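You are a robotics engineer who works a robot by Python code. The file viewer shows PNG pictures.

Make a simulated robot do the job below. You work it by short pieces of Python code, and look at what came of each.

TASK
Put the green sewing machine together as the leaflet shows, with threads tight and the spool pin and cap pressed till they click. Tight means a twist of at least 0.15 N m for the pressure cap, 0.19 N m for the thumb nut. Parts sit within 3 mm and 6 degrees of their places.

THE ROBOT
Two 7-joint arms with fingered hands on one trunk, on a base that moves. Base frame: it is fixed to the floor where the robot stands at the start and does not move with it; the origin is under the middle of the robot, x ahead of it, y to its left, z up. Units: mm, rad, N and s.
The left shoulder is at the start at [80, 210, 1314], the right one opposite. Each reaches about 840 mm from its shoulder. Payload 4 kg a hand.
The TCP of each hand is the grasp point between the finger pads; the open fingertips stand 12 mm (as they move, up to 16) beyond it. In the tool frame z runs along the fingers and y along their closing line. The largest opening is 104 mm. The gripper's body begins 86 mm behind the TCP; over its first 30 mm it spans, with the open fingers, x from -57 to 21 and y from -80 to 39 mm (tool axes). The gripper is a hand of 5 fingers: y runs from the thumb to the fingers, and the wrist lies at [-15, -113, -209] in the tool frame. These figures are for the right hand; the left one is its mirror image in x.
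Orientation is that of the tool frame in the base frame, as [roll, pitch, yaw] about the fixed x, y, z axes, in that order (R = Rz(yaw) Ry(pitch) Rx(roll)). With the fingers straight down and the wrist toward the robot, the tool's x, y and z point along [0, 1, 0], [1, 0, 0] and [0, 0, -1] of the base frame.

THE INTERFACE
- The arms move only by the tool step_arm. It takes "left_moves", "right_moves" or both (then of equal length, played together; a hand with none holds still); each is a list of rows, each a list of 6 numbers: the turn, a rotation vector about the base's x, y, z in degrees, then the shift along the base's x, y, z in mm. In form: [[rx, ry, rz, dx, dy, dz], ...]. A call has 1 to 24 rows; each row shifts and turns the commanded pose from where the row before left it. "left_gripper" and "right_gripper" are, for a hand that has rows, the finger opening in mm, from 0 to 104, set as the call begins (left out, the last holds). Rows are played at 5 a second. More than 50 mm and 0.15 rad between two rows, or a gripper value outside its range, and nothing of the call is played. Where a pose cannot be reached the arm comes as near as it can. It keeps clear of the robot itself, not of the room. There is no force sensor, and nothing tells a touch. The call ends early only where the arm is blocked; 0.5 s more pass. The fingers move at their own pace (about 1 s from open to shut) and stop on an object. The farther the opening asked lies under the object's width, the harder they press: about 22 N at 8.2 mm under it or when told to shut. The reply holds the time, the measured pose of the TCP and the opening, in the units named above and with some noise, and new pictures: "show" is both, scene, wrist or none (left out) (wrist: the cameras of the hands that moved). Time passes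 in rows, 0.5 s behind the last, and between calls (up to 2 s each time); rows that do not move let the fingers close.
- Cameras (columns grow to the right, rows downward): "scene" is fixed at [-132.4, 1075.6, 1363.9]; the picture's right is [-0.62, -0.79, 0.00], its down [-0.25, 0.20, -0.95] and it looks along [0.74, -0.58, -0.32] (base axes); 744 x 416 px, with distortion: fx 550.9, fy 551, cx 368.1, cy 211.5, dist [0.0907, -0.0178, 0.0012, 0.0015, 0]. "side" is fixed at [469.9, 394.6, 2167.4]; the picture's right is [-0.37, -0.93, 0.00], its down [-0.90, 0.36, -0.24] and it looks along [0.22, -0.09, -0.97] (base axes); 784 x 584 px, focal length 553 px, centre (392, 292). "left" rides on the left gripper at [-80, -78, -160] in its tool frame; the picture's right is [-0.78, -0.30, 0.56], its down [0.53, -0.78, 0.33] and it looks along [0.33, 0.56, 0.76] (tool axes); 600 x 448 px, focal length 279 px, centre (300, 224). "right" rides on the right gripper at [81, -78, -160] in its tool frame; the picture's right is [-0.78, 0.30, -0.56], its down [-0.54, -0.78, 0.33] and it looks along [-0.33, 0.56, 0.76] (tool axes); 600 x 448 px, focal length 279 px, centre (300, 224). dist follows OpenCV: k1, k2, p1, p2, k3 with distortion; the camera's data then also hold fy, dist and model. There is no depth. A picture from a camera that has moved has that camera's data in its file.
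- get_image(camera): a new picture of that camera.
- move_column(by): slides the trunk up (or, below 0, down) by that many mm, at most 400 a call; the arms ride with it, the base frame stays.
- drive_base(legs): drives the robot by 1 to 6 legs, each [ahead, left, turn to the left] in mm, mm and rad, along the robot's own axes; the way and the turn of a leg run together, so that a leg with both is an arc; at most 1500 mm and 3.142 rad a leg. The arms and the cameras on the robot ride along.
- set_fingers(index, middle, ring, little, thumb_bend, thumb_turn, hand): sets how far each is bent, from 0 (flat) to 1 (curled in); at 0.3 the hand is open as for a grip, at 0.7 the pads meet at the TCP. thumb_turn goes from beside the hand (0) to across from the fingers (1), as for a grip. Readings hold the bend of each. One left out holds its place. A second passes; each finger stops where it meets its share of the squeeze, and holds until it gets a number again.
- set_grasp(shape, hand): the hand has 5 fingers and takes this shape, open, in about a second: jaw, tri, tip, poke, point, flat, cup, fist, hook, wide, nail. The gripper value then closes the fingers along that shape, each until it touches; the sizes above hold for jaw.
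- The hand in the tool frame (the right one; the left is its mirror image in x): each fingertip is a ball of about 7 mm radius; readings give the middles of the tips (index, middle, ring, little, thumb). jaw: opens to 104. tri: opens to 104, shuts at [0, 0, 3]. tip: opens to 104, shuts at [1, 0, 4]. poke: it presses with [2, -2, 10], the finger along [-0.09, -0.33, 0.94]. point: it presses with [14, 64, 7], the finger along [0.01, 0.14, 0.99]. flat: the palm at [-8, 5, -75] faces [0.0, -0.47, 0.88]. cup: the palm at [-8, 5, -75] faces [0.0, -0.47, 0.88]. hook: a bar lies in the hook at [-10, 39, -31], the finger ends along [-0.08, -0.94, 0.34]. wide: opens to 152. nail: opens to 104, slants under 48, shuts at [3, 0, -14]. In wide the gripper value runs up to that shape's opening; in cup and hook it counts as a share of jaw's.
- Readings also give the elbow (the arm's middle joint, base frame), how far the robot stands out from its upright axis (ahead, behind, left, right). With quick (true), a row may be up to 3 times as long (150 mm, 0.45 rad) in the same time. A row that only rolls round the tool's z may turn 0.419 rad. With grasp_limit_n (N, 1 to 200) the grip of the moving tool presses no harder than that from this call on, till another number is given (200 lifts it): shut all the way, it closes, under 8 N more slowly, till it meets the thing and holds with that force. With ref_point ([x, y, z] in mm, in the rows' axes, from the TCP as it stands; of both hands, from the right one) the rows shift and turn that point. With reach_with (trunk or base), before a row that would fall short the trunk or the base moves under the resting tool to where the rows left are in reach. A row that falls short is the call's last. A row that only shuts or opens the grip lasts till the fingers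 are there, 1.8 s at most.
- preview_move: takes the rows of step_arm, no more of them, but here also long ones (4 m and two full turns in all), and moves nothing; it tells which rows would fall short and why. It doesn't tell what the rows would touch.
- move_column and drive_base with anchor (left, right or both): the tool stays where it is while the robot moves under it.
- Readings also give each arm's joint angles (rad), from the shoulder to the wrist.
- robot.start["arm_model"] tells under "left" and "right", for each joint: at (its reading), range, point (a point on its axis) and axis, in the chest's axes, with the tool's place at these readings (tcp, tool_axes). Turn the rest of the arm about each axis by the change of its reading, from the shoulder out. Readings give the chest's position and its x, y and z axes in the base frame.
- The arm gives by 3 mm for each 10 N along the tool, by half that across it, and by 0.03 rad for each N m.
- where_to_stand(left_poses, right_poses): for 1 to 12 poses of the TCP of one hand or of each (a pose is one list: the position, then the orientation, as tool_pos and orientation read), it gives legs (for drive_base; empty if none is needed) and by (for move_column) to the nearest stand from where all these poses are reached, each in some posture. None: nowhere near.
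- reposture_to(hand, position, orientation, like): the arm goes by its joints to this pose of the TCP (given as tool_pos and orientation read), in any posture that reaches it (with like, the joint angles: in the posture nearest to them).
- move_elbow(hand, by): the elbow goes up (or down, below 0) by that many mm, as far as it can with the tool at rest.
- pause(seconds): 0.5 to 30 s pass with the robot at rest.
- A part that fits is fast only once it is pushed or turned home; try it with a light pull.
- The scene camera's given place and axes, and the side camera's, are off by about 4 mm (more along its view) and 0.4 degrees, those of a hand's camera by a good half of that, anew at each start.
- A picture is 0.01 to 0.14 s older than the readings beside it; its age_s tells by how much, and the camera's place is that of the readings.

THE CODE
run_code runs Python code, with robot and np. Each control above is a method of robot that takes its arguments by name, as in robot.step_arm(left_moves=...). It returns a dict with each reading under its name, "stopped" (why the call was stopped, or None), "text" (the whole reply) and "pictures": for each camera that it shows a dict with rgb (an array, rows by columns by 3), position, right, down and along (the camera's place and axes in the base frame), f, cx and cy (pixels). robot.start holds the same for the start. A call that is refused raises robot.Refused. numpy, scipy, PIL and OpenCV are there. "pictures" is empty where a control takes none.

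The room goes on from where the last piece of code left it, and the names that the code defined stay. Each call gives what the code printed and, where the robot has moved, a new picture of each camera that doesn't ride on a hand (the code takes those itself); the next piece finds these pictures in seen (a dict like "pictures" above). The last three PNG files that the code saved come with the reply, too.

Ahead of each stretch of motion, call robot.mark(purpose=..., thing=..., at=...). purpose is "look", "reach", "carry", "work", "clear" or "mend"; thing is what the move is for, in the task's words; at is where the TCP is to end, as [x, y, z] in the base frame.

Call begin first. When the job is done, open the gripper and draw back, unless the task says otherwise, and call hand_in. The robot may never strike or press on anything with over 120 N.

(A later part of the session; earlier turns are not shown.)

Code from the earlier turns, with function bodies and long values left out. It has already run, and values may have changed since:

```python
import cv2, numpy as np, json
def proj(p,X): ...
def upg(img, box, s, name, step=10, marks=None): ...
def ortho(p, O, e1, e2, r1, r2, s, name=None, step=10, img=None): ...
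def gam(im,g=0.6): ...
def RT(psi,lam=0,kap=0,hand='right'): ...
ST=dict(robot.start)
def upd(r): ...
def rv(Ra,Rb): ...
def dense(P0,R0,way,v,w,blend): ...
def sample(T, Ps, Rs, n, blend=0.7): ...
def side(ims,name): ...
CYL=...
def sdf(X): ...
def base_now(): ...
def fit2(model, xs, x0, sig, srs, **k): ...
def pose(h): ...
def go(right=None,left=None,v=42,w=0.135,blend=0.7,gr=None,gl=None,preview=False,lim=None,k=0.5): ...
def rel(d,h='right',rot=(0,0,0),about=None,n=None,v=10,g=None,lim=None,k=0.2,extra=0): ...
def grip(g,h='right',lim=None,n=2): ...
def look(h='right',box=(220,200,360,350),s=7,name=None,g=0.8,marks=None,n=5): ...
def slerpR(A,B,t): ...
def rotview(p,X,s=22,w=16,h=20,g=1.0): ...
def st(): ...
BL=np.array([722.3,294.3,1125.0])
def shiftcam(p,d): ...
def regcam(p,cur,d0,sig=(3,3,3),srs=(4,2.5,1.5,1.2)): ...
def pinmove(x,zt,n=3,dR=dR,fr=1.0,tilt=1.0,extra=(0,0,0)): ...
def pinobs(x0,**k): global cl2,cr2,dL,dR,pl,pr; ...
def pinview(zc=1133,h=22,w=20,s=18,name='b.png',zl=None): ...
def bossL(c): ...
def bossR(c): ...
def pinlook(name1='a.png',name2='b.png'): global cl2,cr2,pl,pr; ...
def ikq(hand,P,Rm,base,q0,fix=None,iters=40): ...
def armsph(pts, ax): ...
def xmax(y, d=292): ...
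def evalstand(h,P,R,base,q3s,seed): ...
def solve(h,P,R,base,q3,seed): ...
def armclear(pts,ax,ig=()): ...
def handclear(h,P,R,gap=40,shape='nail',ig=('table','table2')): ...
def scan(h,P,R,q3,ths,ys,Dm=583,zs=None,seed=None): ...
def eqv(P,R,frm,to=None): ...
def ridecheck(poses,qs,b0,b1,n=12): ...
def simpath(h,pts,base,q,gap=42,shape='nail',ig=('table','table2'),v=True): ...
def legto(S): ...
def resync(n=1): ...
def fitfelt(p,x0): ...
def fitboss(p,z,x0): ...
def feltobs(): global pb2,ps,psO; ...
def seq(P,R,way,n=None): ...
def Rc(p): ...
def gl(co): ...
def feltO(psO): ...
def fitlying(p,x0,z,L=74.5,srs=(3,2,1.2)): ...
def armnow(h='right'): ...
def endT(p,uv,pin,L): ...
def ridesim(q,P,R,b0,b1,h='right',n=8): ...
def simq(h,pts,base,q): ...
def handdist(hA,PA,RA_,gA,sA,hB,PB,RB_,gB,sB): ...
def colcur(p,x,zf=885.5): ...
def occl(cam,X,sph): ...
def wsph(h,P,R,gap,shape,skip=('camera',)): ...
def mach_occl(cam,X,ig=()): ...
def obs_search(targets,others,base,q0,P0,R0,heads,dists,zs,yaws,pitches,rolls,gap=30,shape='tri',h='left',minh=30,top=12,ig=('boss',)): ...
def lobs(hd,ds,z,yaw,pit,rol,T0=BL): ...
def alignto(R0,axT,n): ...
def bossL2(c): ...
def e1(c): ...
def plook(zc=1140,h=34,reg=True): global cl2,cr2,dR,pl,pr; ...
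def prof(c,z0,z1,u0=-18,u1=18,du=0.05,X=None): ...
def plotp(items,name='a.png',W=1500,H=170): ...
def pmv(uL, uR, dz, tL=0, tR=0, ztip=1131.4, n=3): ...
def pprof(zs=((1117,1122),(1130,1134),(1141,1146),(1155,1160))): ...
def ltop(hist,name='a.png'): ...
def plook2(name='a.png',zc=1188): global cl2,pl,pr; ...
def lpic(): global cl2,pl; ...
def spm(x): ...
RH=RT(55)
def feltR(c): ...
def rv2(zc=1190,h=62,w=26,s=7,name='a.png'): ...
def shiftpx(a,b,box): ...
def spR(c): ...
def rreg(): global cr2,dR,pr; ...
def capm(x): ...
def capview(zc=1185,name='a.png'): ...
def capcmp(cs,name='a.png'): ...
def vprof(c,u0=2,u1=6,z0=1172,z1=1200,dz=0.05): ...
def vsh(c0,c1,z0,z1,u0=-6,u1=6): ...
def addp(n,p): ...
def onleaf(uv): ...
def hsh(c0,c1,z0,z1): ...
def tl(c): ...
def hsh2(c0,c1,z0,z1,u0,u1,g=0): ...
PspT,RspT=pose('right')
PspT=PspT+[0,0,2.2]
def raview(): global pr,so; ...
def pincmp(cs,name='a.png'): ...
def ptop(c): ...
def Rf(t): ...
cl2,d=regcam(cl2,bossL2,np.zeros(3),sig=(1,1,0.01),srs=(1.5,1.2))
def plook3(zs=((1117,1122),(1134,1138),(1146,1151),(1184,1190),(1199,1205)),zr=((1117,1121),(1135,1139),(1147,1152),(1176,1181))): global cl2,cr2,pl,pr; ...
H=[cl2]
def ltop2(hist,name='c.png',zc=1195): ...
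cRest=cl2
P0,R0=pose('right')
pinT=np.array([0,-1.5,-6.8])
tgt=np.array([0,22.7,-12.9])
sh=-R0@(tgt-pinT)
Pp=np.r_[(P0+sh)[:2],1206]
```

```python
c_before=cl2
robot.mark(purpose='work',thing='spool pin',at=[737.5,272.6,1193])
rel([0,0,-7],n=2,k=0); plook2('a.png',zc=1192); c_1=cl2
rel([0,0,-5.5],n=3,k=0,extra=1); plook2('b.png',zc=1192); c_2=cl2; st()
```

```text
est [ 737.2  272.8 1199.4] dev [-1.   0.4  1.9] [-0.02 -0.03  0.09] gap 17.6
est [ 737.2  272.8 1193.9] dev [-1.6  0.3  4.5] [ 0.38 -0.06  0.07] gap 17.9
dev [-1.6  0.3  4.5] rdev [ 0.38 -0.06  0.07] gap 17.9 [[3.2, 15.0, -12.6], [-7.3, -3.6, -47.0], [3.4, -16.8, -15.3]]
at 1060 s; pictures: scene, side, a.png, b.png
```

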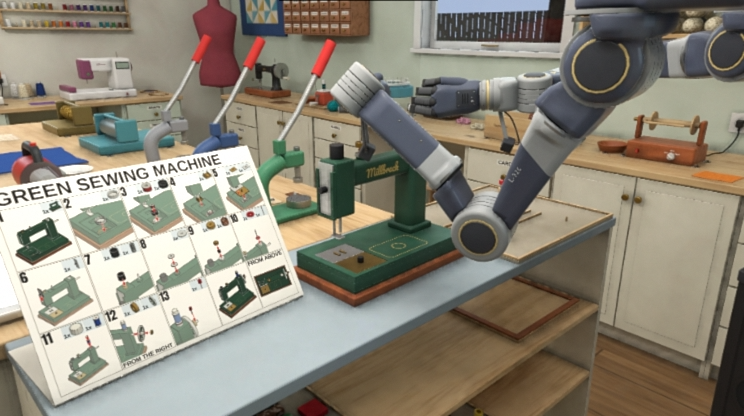

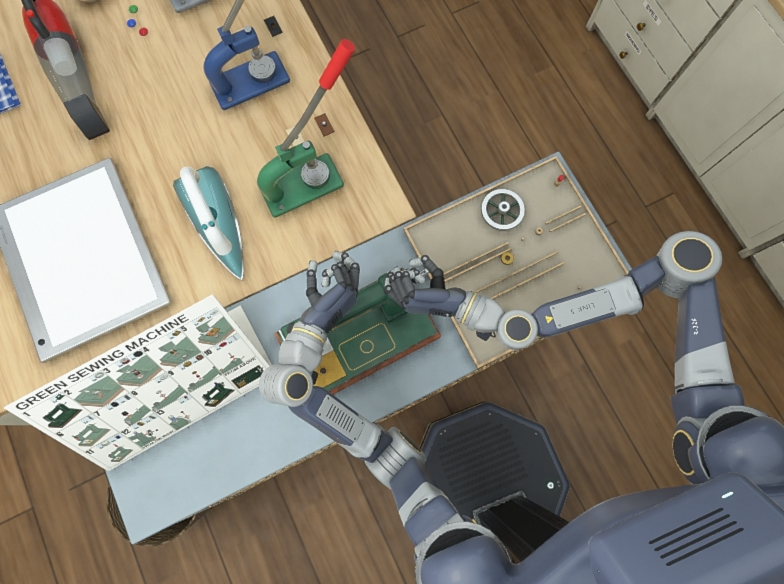

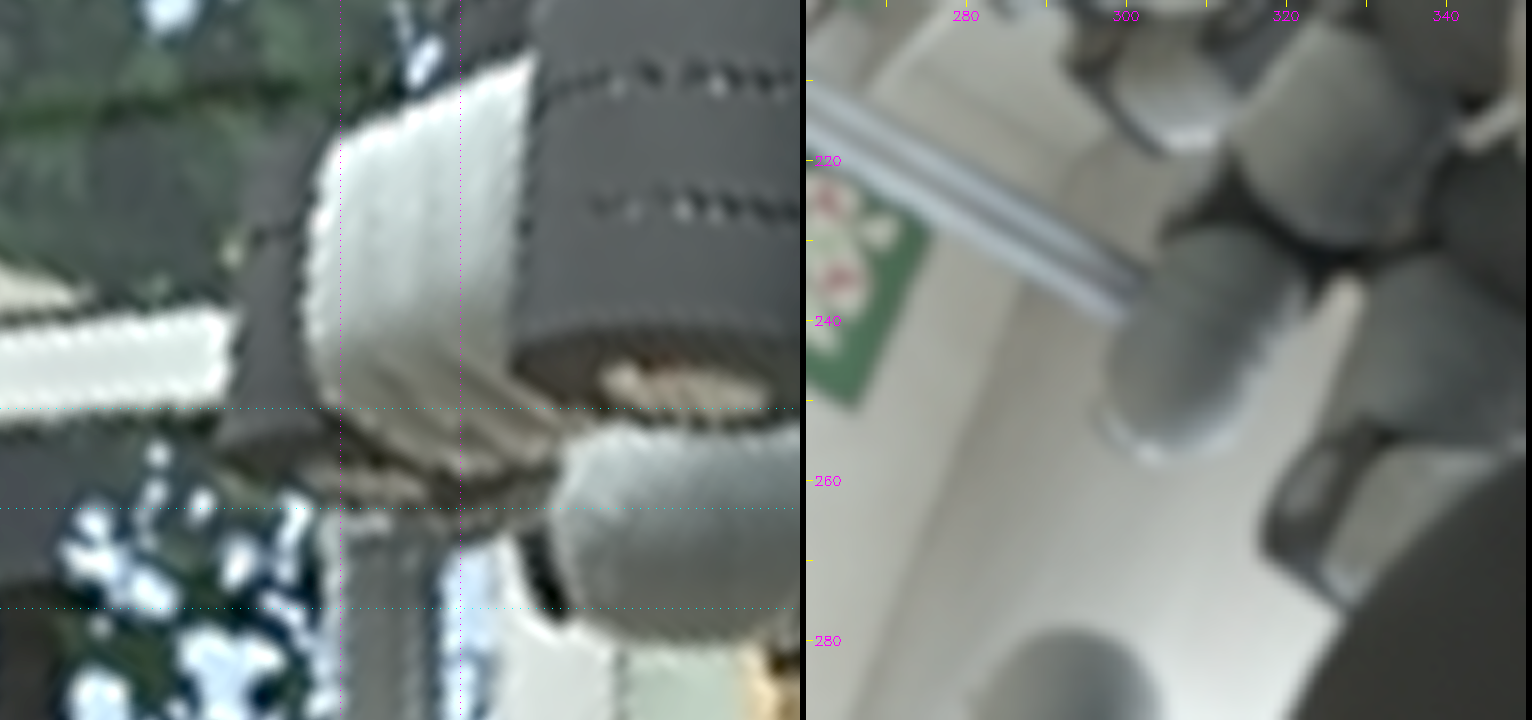

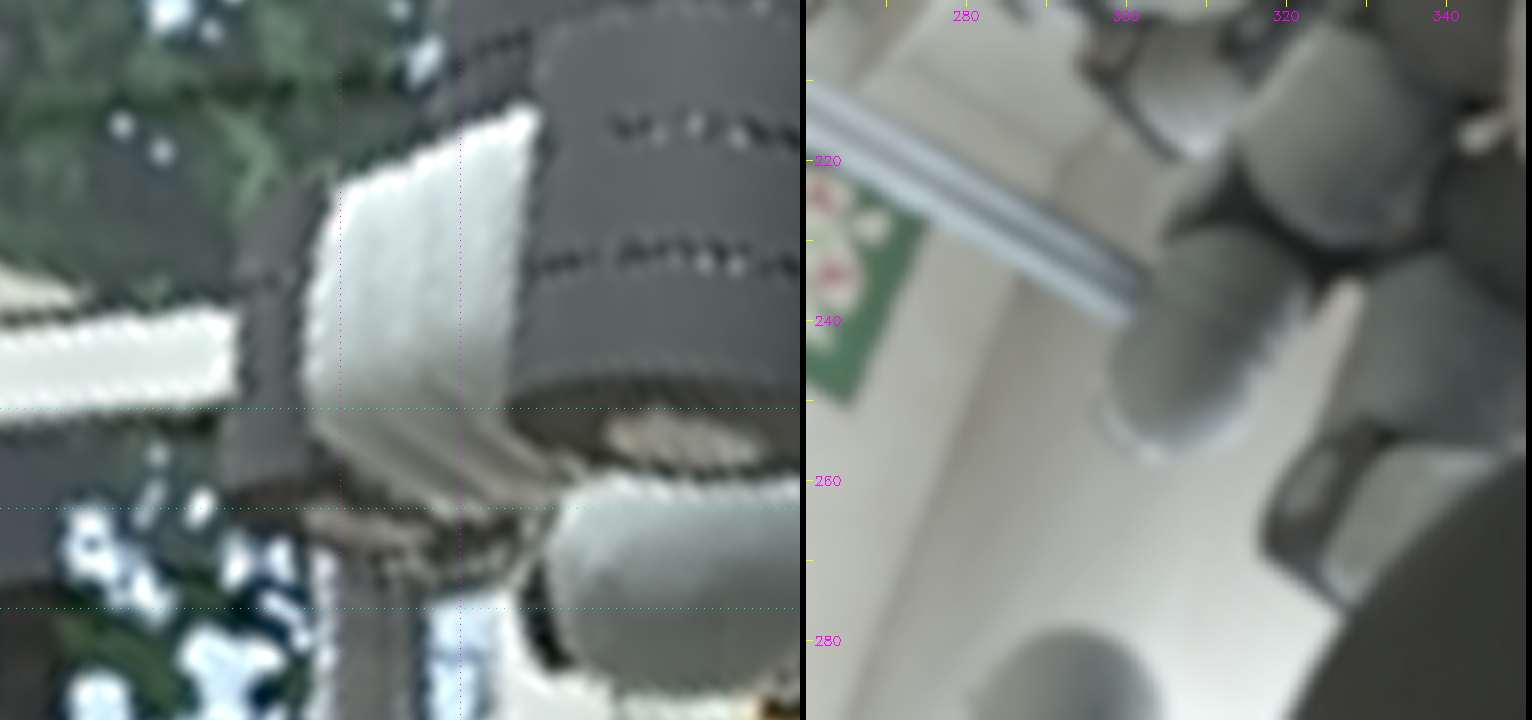

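```python
rel([0,0,-2.5],n=2,k=0,extra=1); lpic(); c_3=cl2; st()
robot.mark(purpose='clear',thing='spool pin',at=[737.2,272.8,1208])
rel([0,0,17],n=3,k=0); lpic(); c_4=cl2
def topcmp(cs,name='a.png',zc=1186,s=24):
    ims=[]
    for c in cs:
        im=rotview(c,np.r_[BL[:2],zc],s=s,w=7,h=8).copy()
        for z in (1192,1190,1188,1186):
            im[int((zc+1.3*8-z)*s),::8]=(0,255,255)
        im2=rotview(c,np.r_[BL[:2],1124],s=s,w=7,h=5).copy()
        for z in (1127,1125,1123): im2[int((1124+1.3*5-z)*s),::8]=(0,255,255)
        ims.append(np.vstack([im,im2]))
    side(ims,name)
topcmp([cRest,c_before,c_3,c_4])
```

```text
est [ 737.2  272.8 1191.4] dev [-1.7  0.4  6.2] [ 0.57 -0.19  0.06] gap 17.9
dev [-1.7  0.4  6.2] rdev [ 0.57 -0.19  0.06] gap 17.9 [[3.2, 16.1, -14.2], [-7.3, -3.6, -47.0], [3.4, -16.8, -15.3]]
est [ 737.2  272.8 1208.4] dev [0.3 0.6 0.5] [-0.08  0.05  0.12] gap 17.5
at 1061 s; pictures: scene, side, a.png
```

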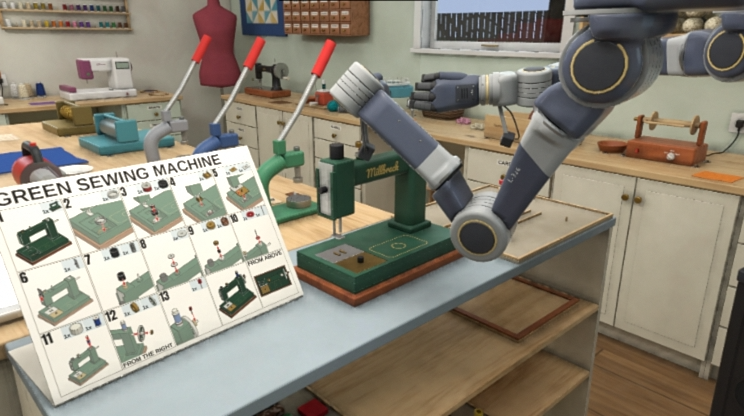

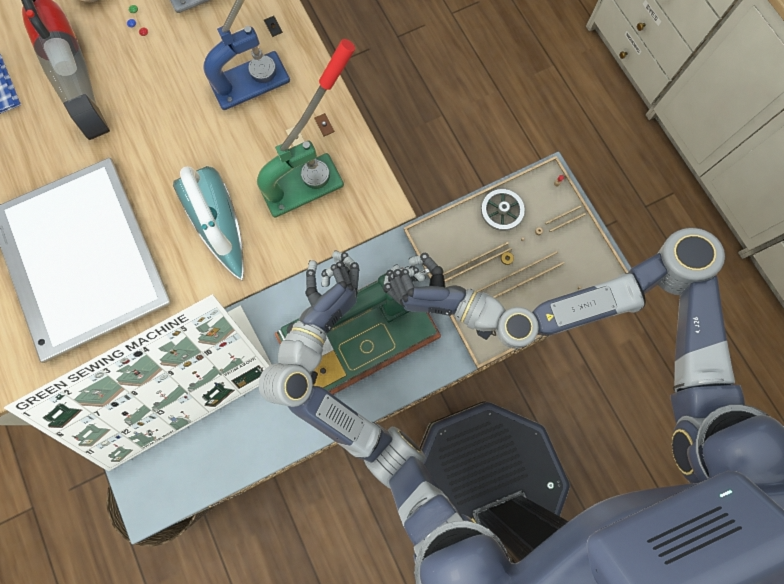

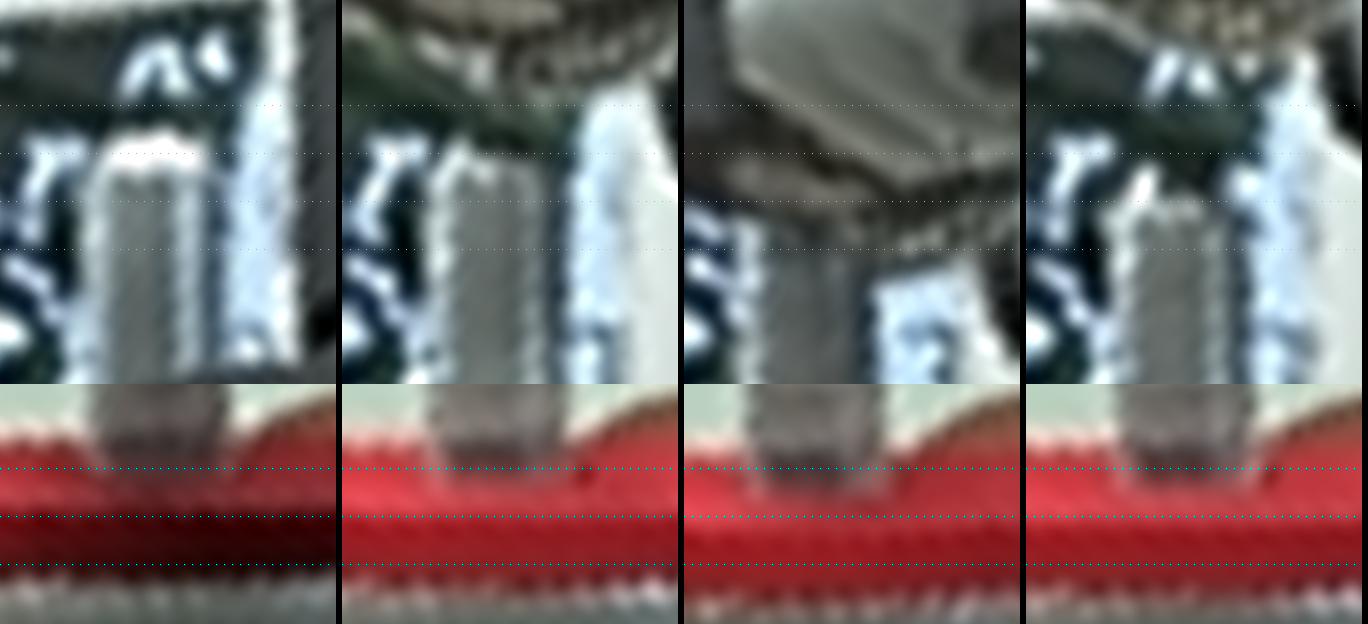

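```python
CYL['pin']=(722.3,294.3,3,1125,1189)
P0,R0=pose('right'); q0=np.array(ST['right_joint angles']); base=base_now(); print(base,q0)
Ph=PspT+[0,0,62]
w7=[(P0+[-6,-10,22],R0),(np.array([670,170,1200.]),slerpR(R0,RspT,0.4)),(np.array([620,105,1080.]),slerpR(R0,RspT,0.9)),(Ph,RspT)]
pts=seq(P0,R0,w7); print(len(pts)); simpath('right',pts,base,q0,18,'nail'); simq('right',pts,base,q0)
go(right=w7,preview=True);
print(np.degrees(np.linalg.norm(rv(R0,RspT))))
```

```text
(175.5, 166.5, 0.002, 1312.4) [ 0.323  1.461 -1.735  1.792 -0.182 -0.749  0.173]
17
arm (132.4, 'j7', 'pin', 0) hand (18.8, 'index', 'pin', 0) ikerr 0.0001 margin 0.43 q [ 0.85  0.93 -1.66  2.    0.54 -1.26  0.71] elb [ 402. -237. 1134.]
  max step [0.07 0.08 0.08 0.07 0.09 0.1  0.06] q1max 0.85 q6 -1.42 -0.75
17 every row is in reach
right 
105.5296142026937
at 1061 s; pictures: scene, side
```

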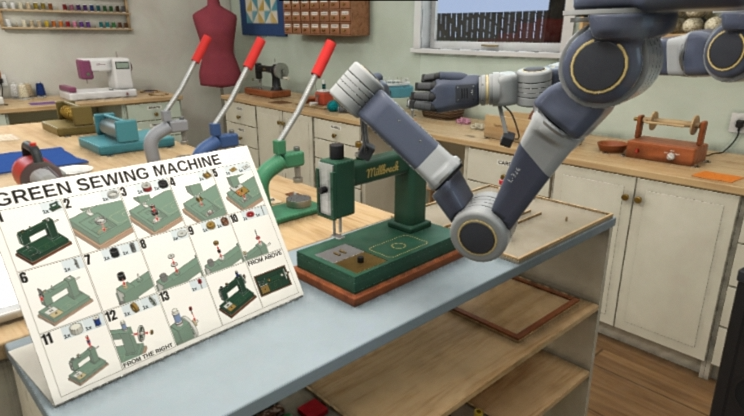

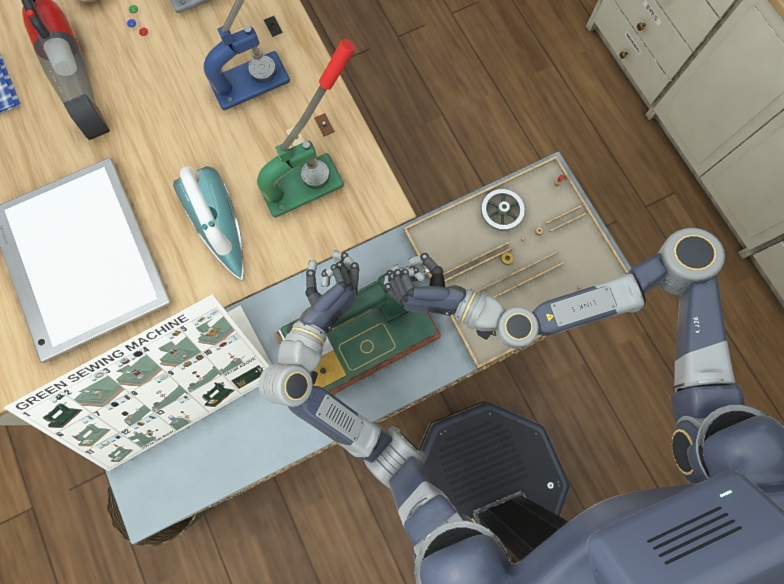

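```python
robot.mark(purpose='reach',thing='spool',at=[float(x) for x in PspT])
go(right=w7)
upd(robot.set_grasp(shape='tri',hand='right'))
pr=look('right',n=10)
X=np.array([610,95,915.])
def vview(p,X,s=12,w=26,h=30,g=1.0):
    return rotview(p,X,s=s,w=w,h=h,g=g)
side([upg(gam(pr['rgb'],0.9),(230,220,350,340),6,None),vview(pr,X,s=10,h=36,g=1.3)],'a.png')
print(proj(pr,np.array([[610,95,935.],[610,95,948.]])))
```

```text
right n 17 at [609.   94.9 994.3] err [-0.8 -0.2  2.1] [-0.17  0.05  0.16] gap 17.5 q [ 0.85  0.95 -1.67  2.01  0.55 -1.26  0.73] elb [ 404. -239. 1139.]
[[258.546 287.965]
 [265.617 285.502]]
at 1066 s; pictures: scene, side, a.png
```

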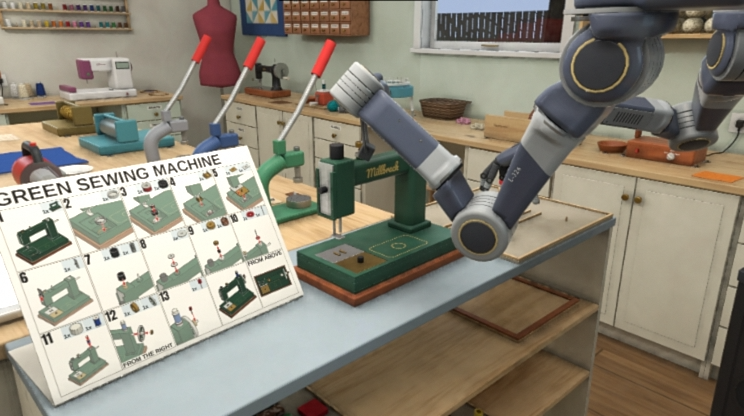

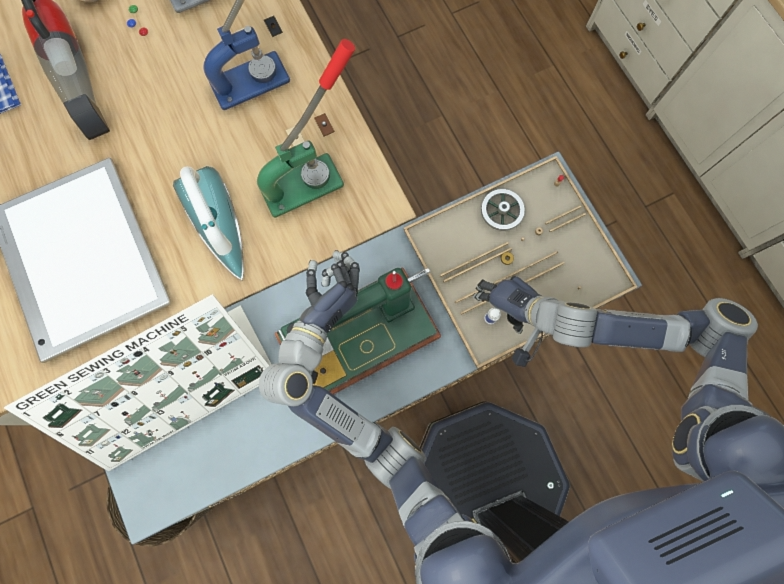

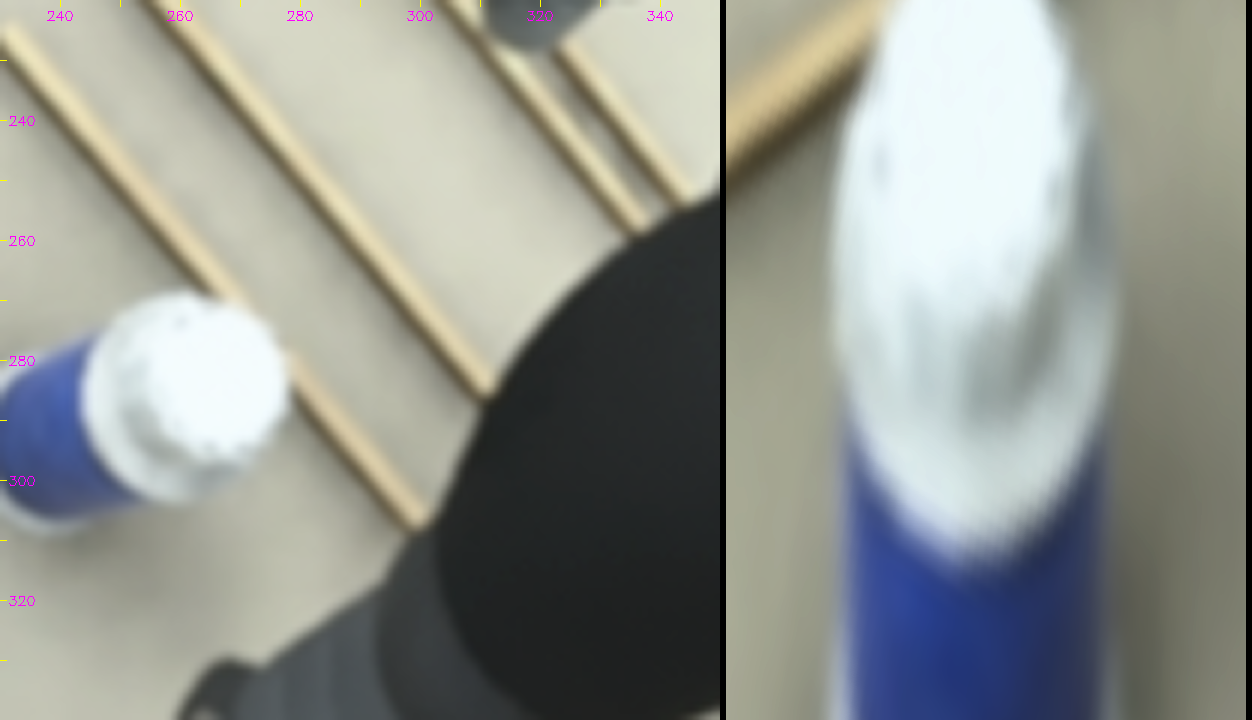

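```python
ims=[]
for z,r_ in ((935,14.75),(948,10.8)):
    im=gam(ortho(pr,np.array([610,95,z]),np.array([0,-1.,0]),np.array([1.,0,0]),(-22,22),(-22,22),16,step=0),2.2).copy()
    cv2.circle(im,(352,352),int(r_*16),(255,0,255),1); cv2.drawMarker(im,(352,352),(255,0,255))
    ims.append(im)
side(ims,'a.png'); print(pr['position'])
```

```text
[ 504.583  134.958 1153.298]
at 1066 s; pictures: a.png
```

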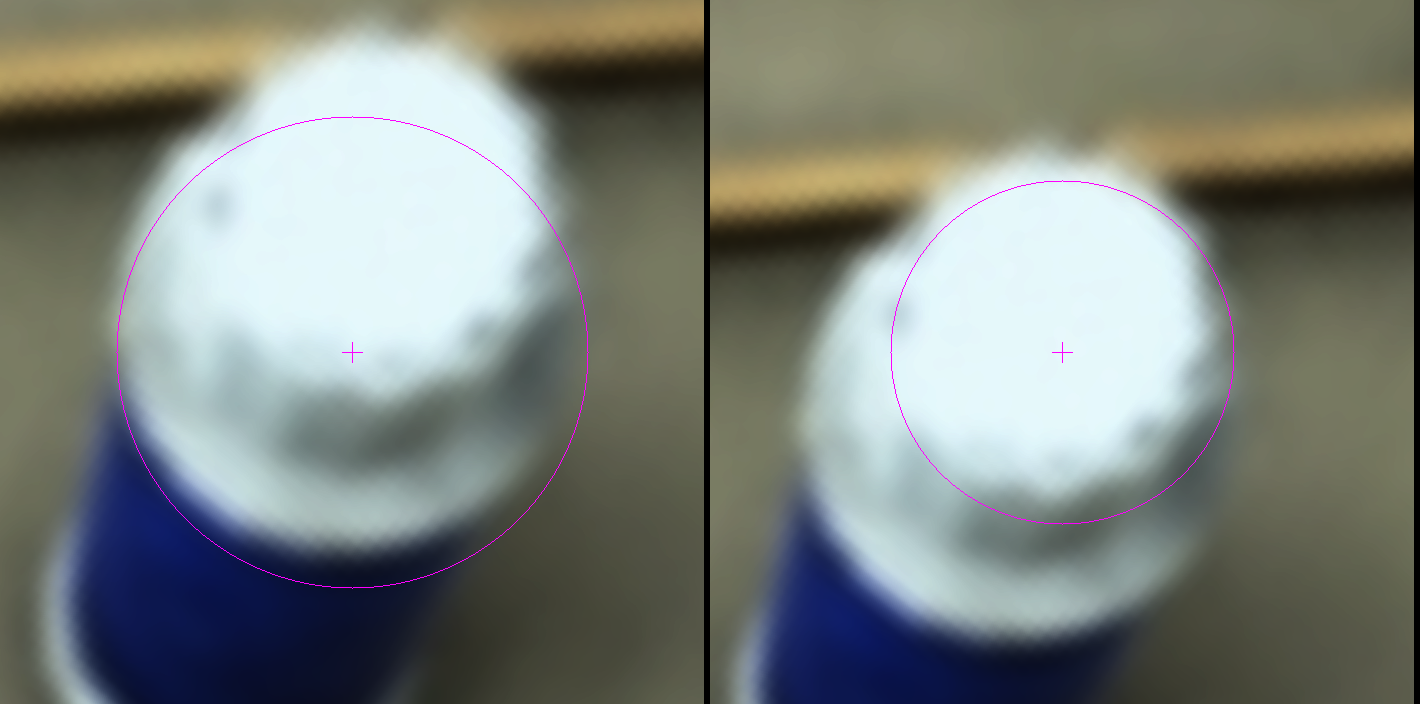

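```python
go(right=[(PspT+[0,0,25],RspT,25),(PspT,RspT,10)],gr=42,lim=12,v=25)
grip(18,lim=12)
pr=look('right',n=10)
upg(gam(pr['rgb'],1.0),(230,200,350,320),7,'a.png'); st()
```

```text
right n 6 at [611.3  94.3 929. ] err [ 1.5 -0.7 -1.1] [-0.29  0.09 -0.21] gap 41.3 q [ 0.92  0.84 -1.83  1.89  0.39 -1.09  0.73] elb [ 378. -234. 1121.]
gap 19.3 tips [9.7, 15.0, 5.2] [0.0, -18.8, 3.0] dev [ 0.9  0.1 -0.3]
dev [ 0.9  0.1 -0.3] rdev [-0.14  0.05 -0.1 ] gap 19.3 [[9.7, 15.0, 5.2], [-9.4, 17.8, 4.1], [0.0, -18.8, 3.0]]
at 1070 s; pictures: scene, side, a.png
```

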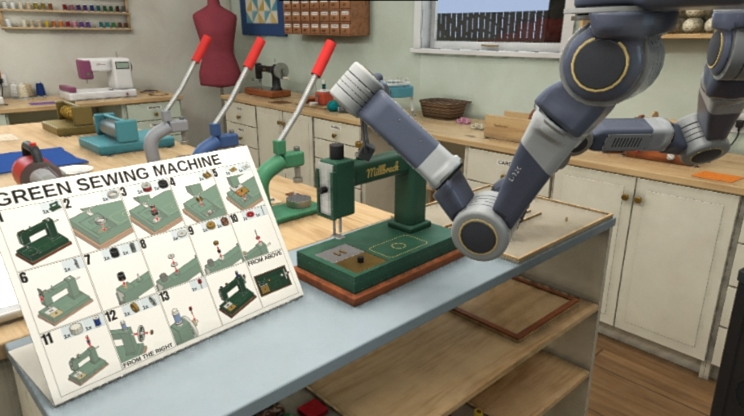

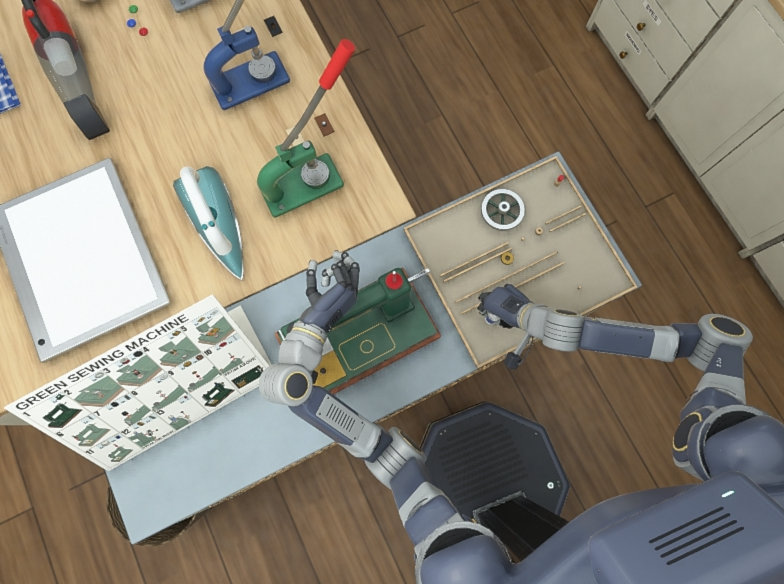

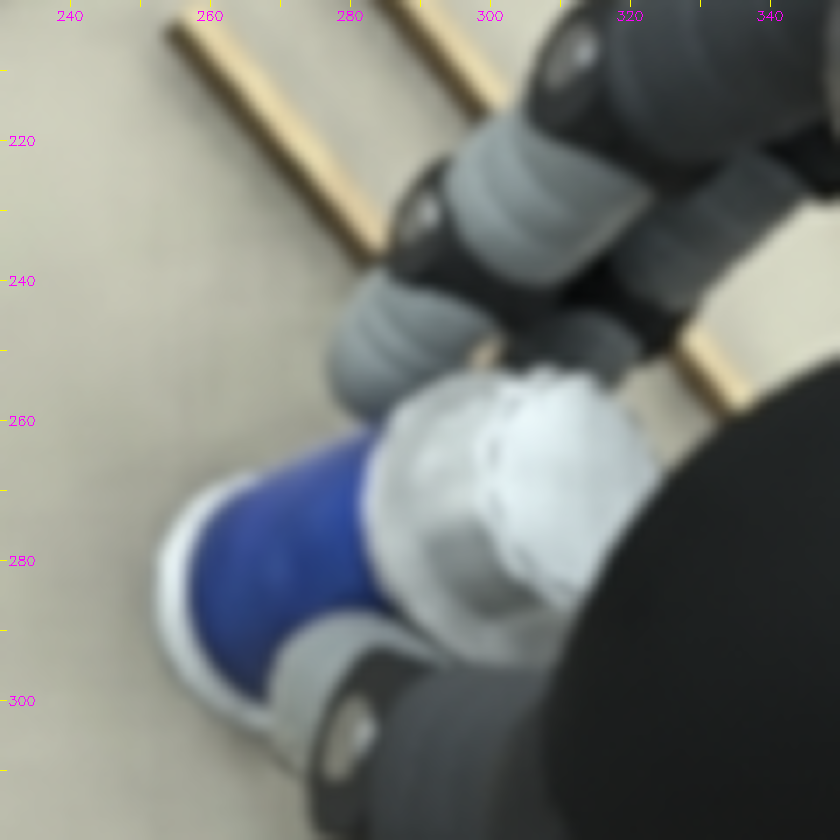

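```python
P0,R0=pose('right'); q0=np.array(ST['right_joint angles'])
CYL.pop('spool')
Phv=np.array([718.7,293.5,1246.])
w8=[(P0+[0,0,25],R0,14),(np.array([625,125,1120.]),RT(35)),(np.array([675,215,1258.]),RT(48)),(Phv+[0,0,8],RH),(Phv,RH,10)]
T_,Ps_,Rs_=dense(P0,R0,w8,32,0.135,0.7); pts=sample(T_,Ps_,Rs_,int(T_[-1]+2))
simpath('right',pts,base,q0,20,'tri')
cl=[min(d.min() for k,d in sdf(np.array([P+[0,0,-46],P+[0,0,-25]])).items() if k not in('table','rails'))-15 for P,R in pts]; print(np.round(cl))
robot.mark(purpose='carry',thing='spool',at=[718.7,293.5,1175.5])
go(right=w8,v=32)
lpic(); pr=look('right',n=10)
dR=np.array([-3.,-2,-3])
cr2=shiftcam(pr,dR)
rv2()
```

```text
arm (159.0, 'j7', 'table', 0) hand (45.9, 'index', 'pin', 17) ikerr 0.0001 margin 0.5 q [-0.03  1.62 -1.07  1.08  1.29 -1.39  0.11] elb [ 557.  -52. 1318.]
[111. 111. 111. 113. 117. 127. 123. 115. 102.  92.  92.  86.  85.  63.  34.   9.  -1.  -4.]
right n 18 at [ 718.1  293.2 1245.9] err [-0.6 -0.3 -0.1] [ 0.19 -0.17 -0.39] gap 20.5 q [-0.02  1.61 -1.06  1.12  1.28 -1.4   0.13] elb [ 557.  -55. 1315.]
at 1075 s; pictures: scene, side, a.png
```

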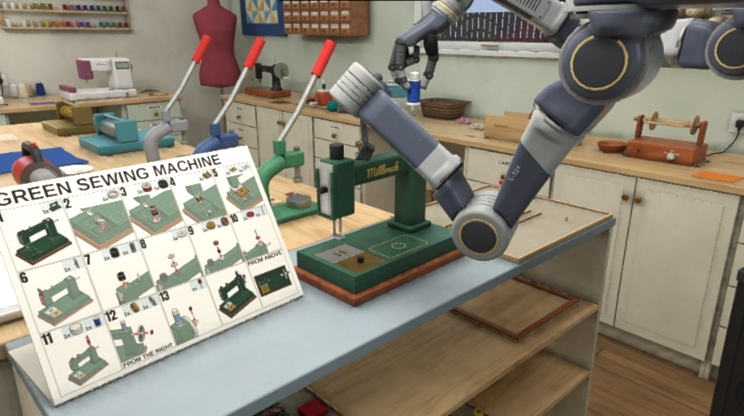

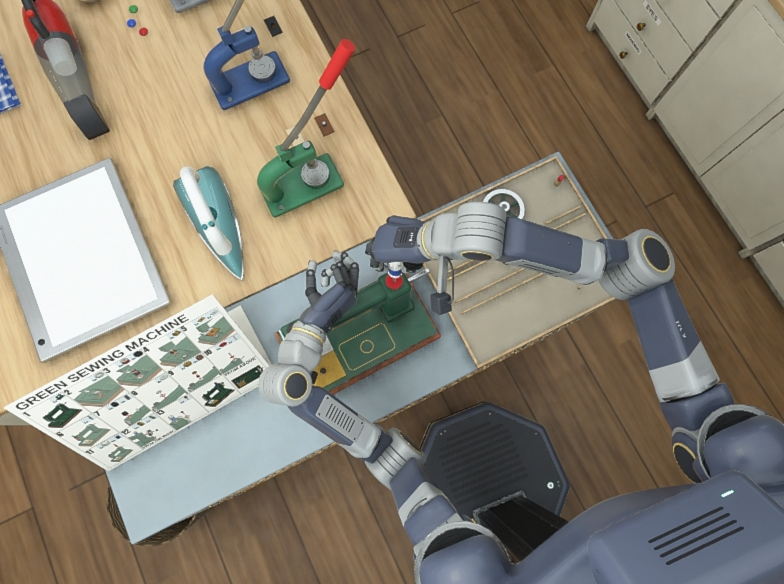

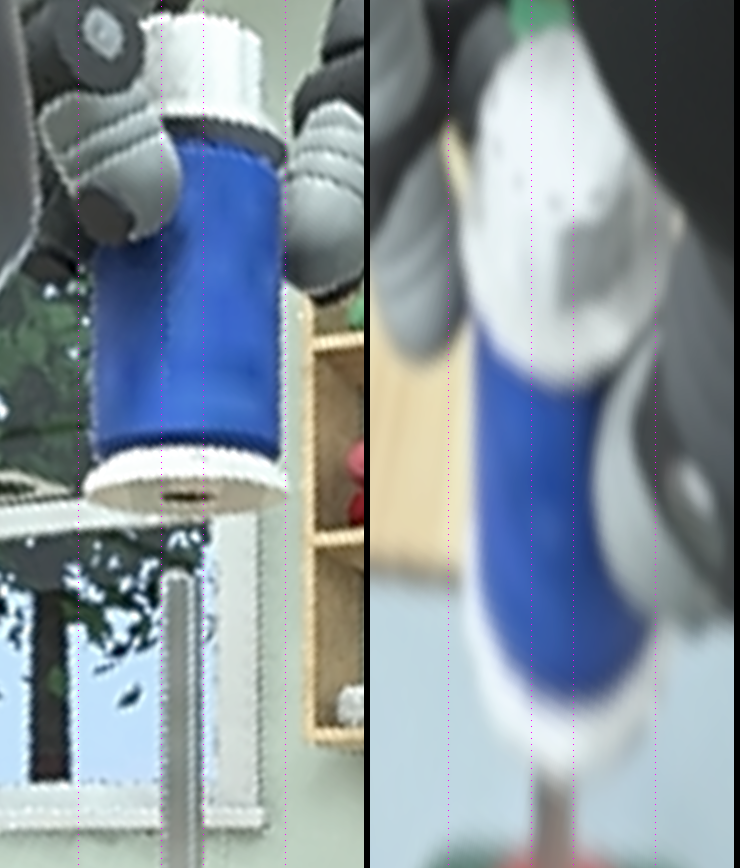

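```python
cr2,dR=regcam(pr,feltR,dR,sig=(2,2,0.5),srs=(2.5,1.5,1.2)); print(dR.round(2),fit2.info)
a=rotview(cl2,np.r_[BL[:2],1192],s=18,w=20,h=18,g=1.0).copy()
for xx in (-14.7,-3,3,14.7): a[::6,int((20+xx)*18)]=(255,0,255)
b_=rotview(cr2,np.r_[BL[:2],1178],s=12,w=24,h=45,g=1.8).copy()
for xx in (-14.7,-3,3,14.7): b_[::6,int((24+xx)*12)]=(255,0,255)
side([a,b_],'a.png')
plotp([(*prof(cl2,1178,1184),'L pin'),(*prof(cl2,1200.3,1201.5),'L flange'),(*prof(cl2,1208,1214),'L body'),(*prof(cl2,1228,1232),'L body2'),(*prof(cr2,1148,1153),'R pin'),(*prof(cr2,1196,1202),'R fl'),(*prof(cr2,1206,1212),'R body')],'b.png',H=120)
```

```text
[ 1.44 -0.93 -3.  ] (16, 0.23)
at 1075 s; pictures: a.png, b.png
```

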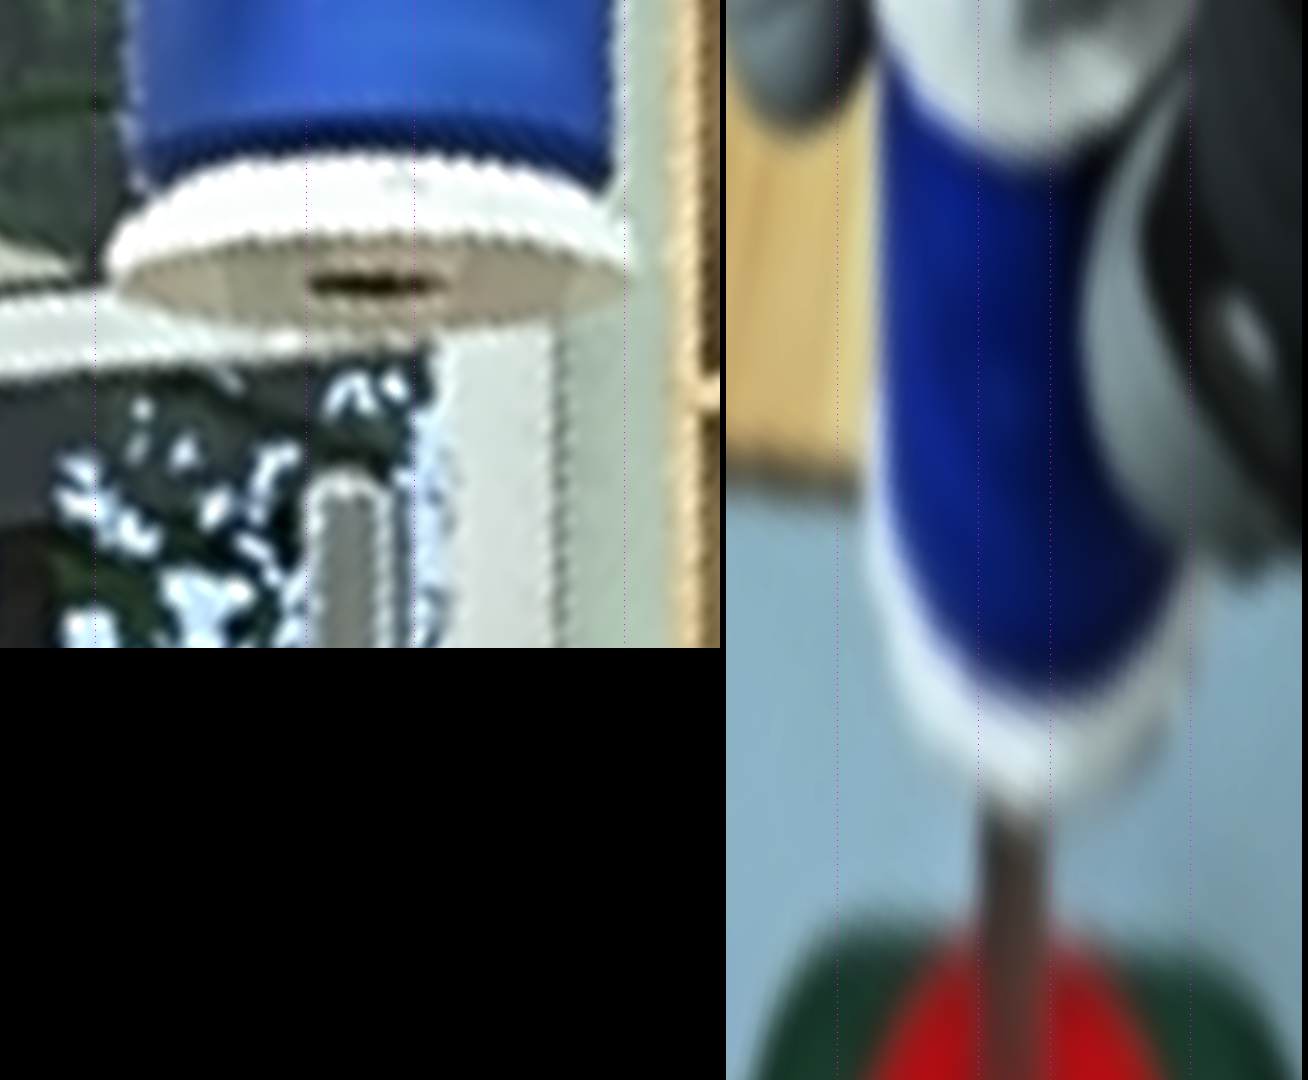

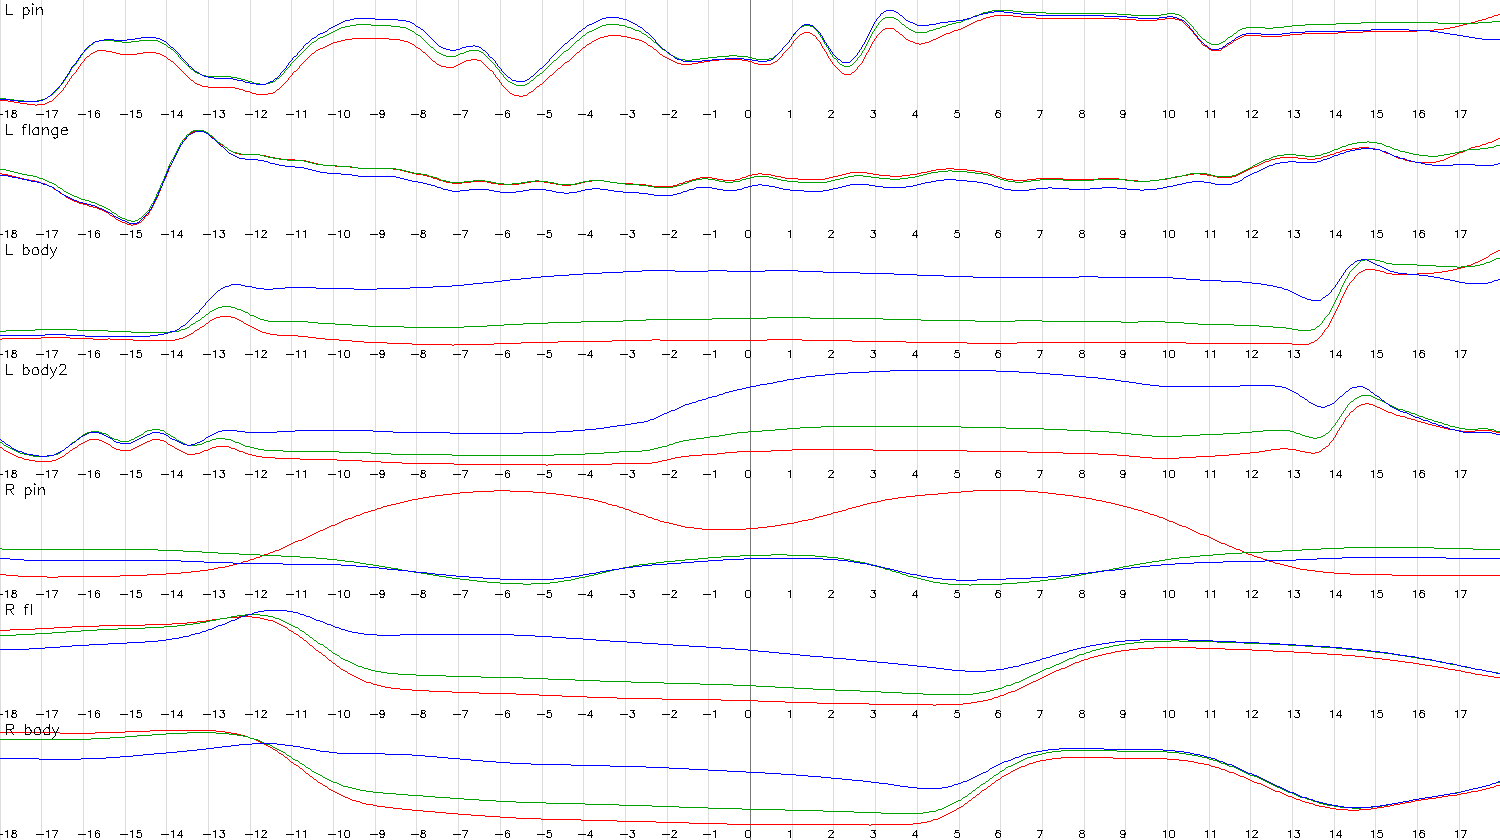

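```python
print(e1(cl2),e1(cr2))
pmv(-0.65,-2.3,-8,n=3)
def splook(name='a.png'):
    global pr,cr2,dR
    lpic(); pr=look('right',n=10); cr2,dR=regcam(pr,feltR,dR,sig=(2,2,0.5),srs=(2.5,1.5,1.2)); print(dR.round(2),fit2.info)
    a=rotview(cl2,np.r_[BL[:2],1186],s=18,w=20,h=18,g=1.0).copy()
    for xx in (-14.7,-3,3,14.7): a[::6,int((20+xx)*18)]=(255,0,255)
    b_=rotview(cr2,np.r_[BL[:2],1170],s=10,w=24,h=42,g=1.8).copy()
    for xx in (-14.7,-3,3,14.7): b_[::6,int((24+xx)*10)]=(255,0,255)
    side([a,b_],name)
splook()
plotp([(*prof(cl2,1155,1162),'L pin'),(*prof(cl2,1200,1206),'L body'),(*prof(cr2,1152,1156),'R pin'),(*prof(cr2,1198,1204),'R body')],'b.png',H=120)
```

```text
[-0.884 -0.468  0.   ] [ 0.171 -0.985  0.   ]
shift [-0.46  2.25 -8.  ] tip from tcp [   2.5    1.9 -111.5]
est [ 717.9  295.6 1238. ] dev [1.  0.4 0.2] [ 0.03 -0.02  0.35] gap 20.5
[ 3.49 -0.11 -3.45] (25, 0.7)
at 1076 s; pictures: scene, side, a.png, b.png
```

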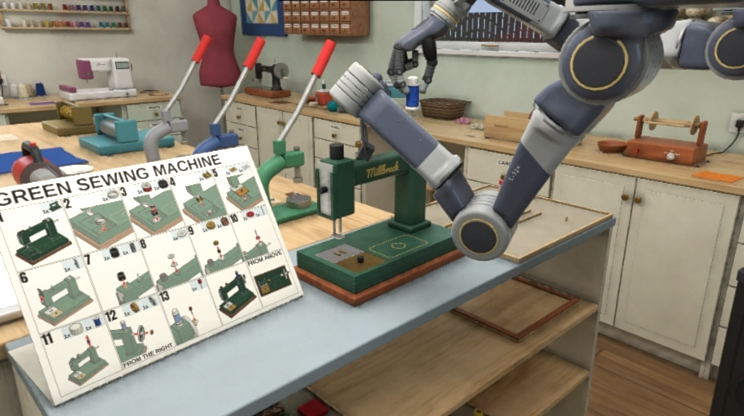

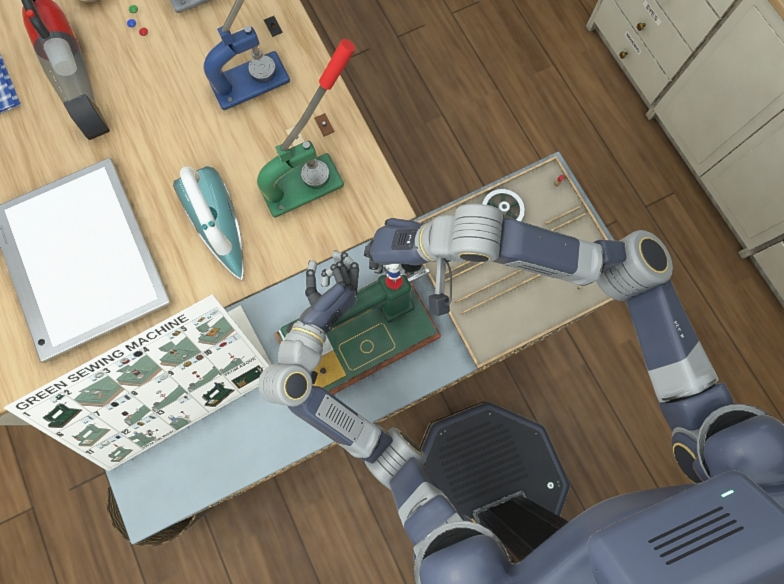

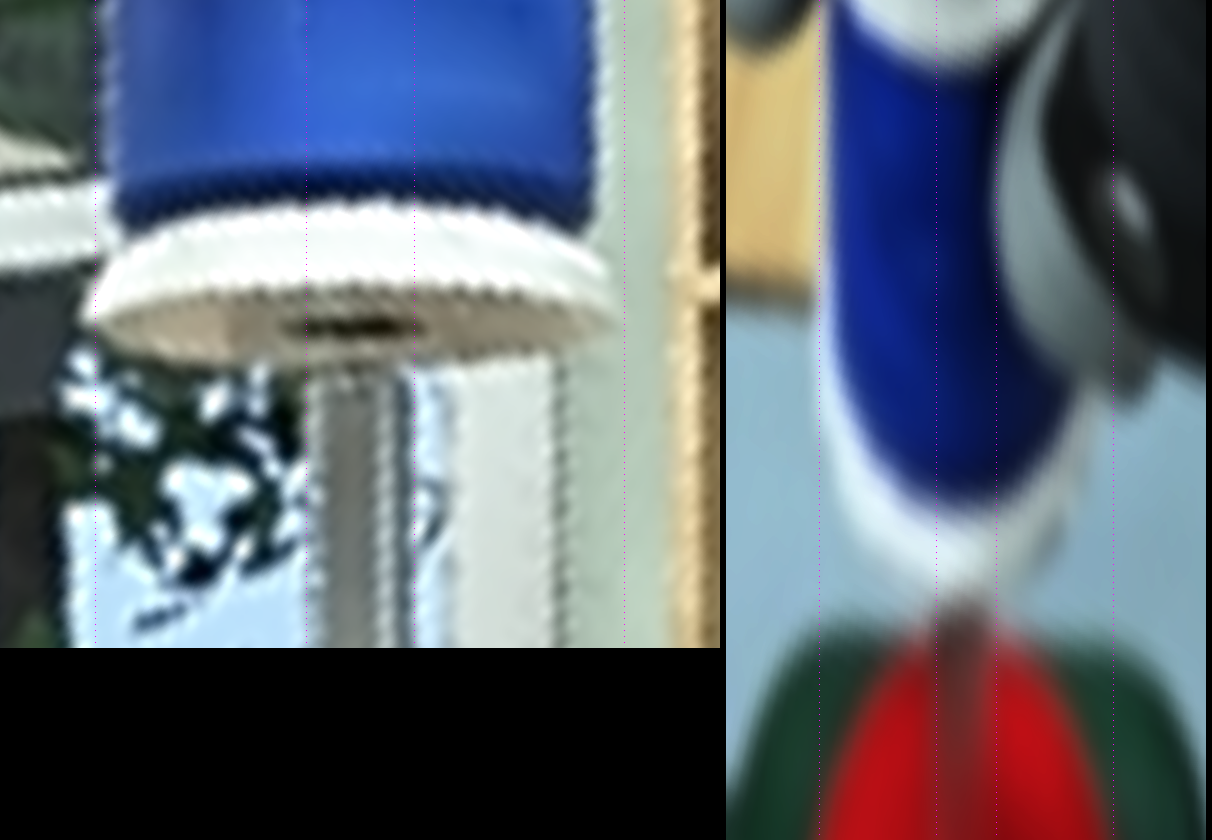

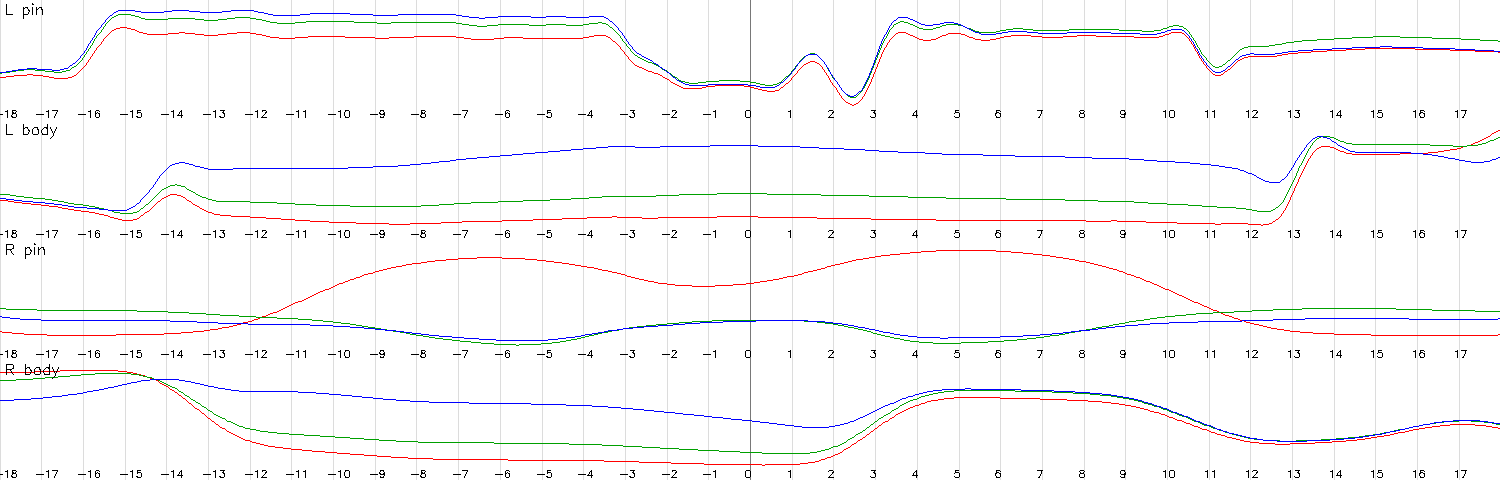

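```python
pmv(0.55,-0.1,-7,n=3)
splook(); st()
```

```text
shift [-0.63  0.01 -7.  ] tip from tcp [   0.9   -1.2 -103.1]
est [ 717.3  295.6 1231. ] dev [-0.9  0.4  0. ] [ 0.06 -0.1   0.19] gap 20.5
[ 3.27  0.   -3.78] (24, 0.4)
dev [-0.9  0.4  0. ] rdev [ 0.06 -0.1   0.19] gap 20.5 [[9.7, 15.0, 5.2], [-9.4, 17.8, 4.1], [0.0, -18.8, 3.0]]
at 1077 s; pictures: scene, side, a.png
```

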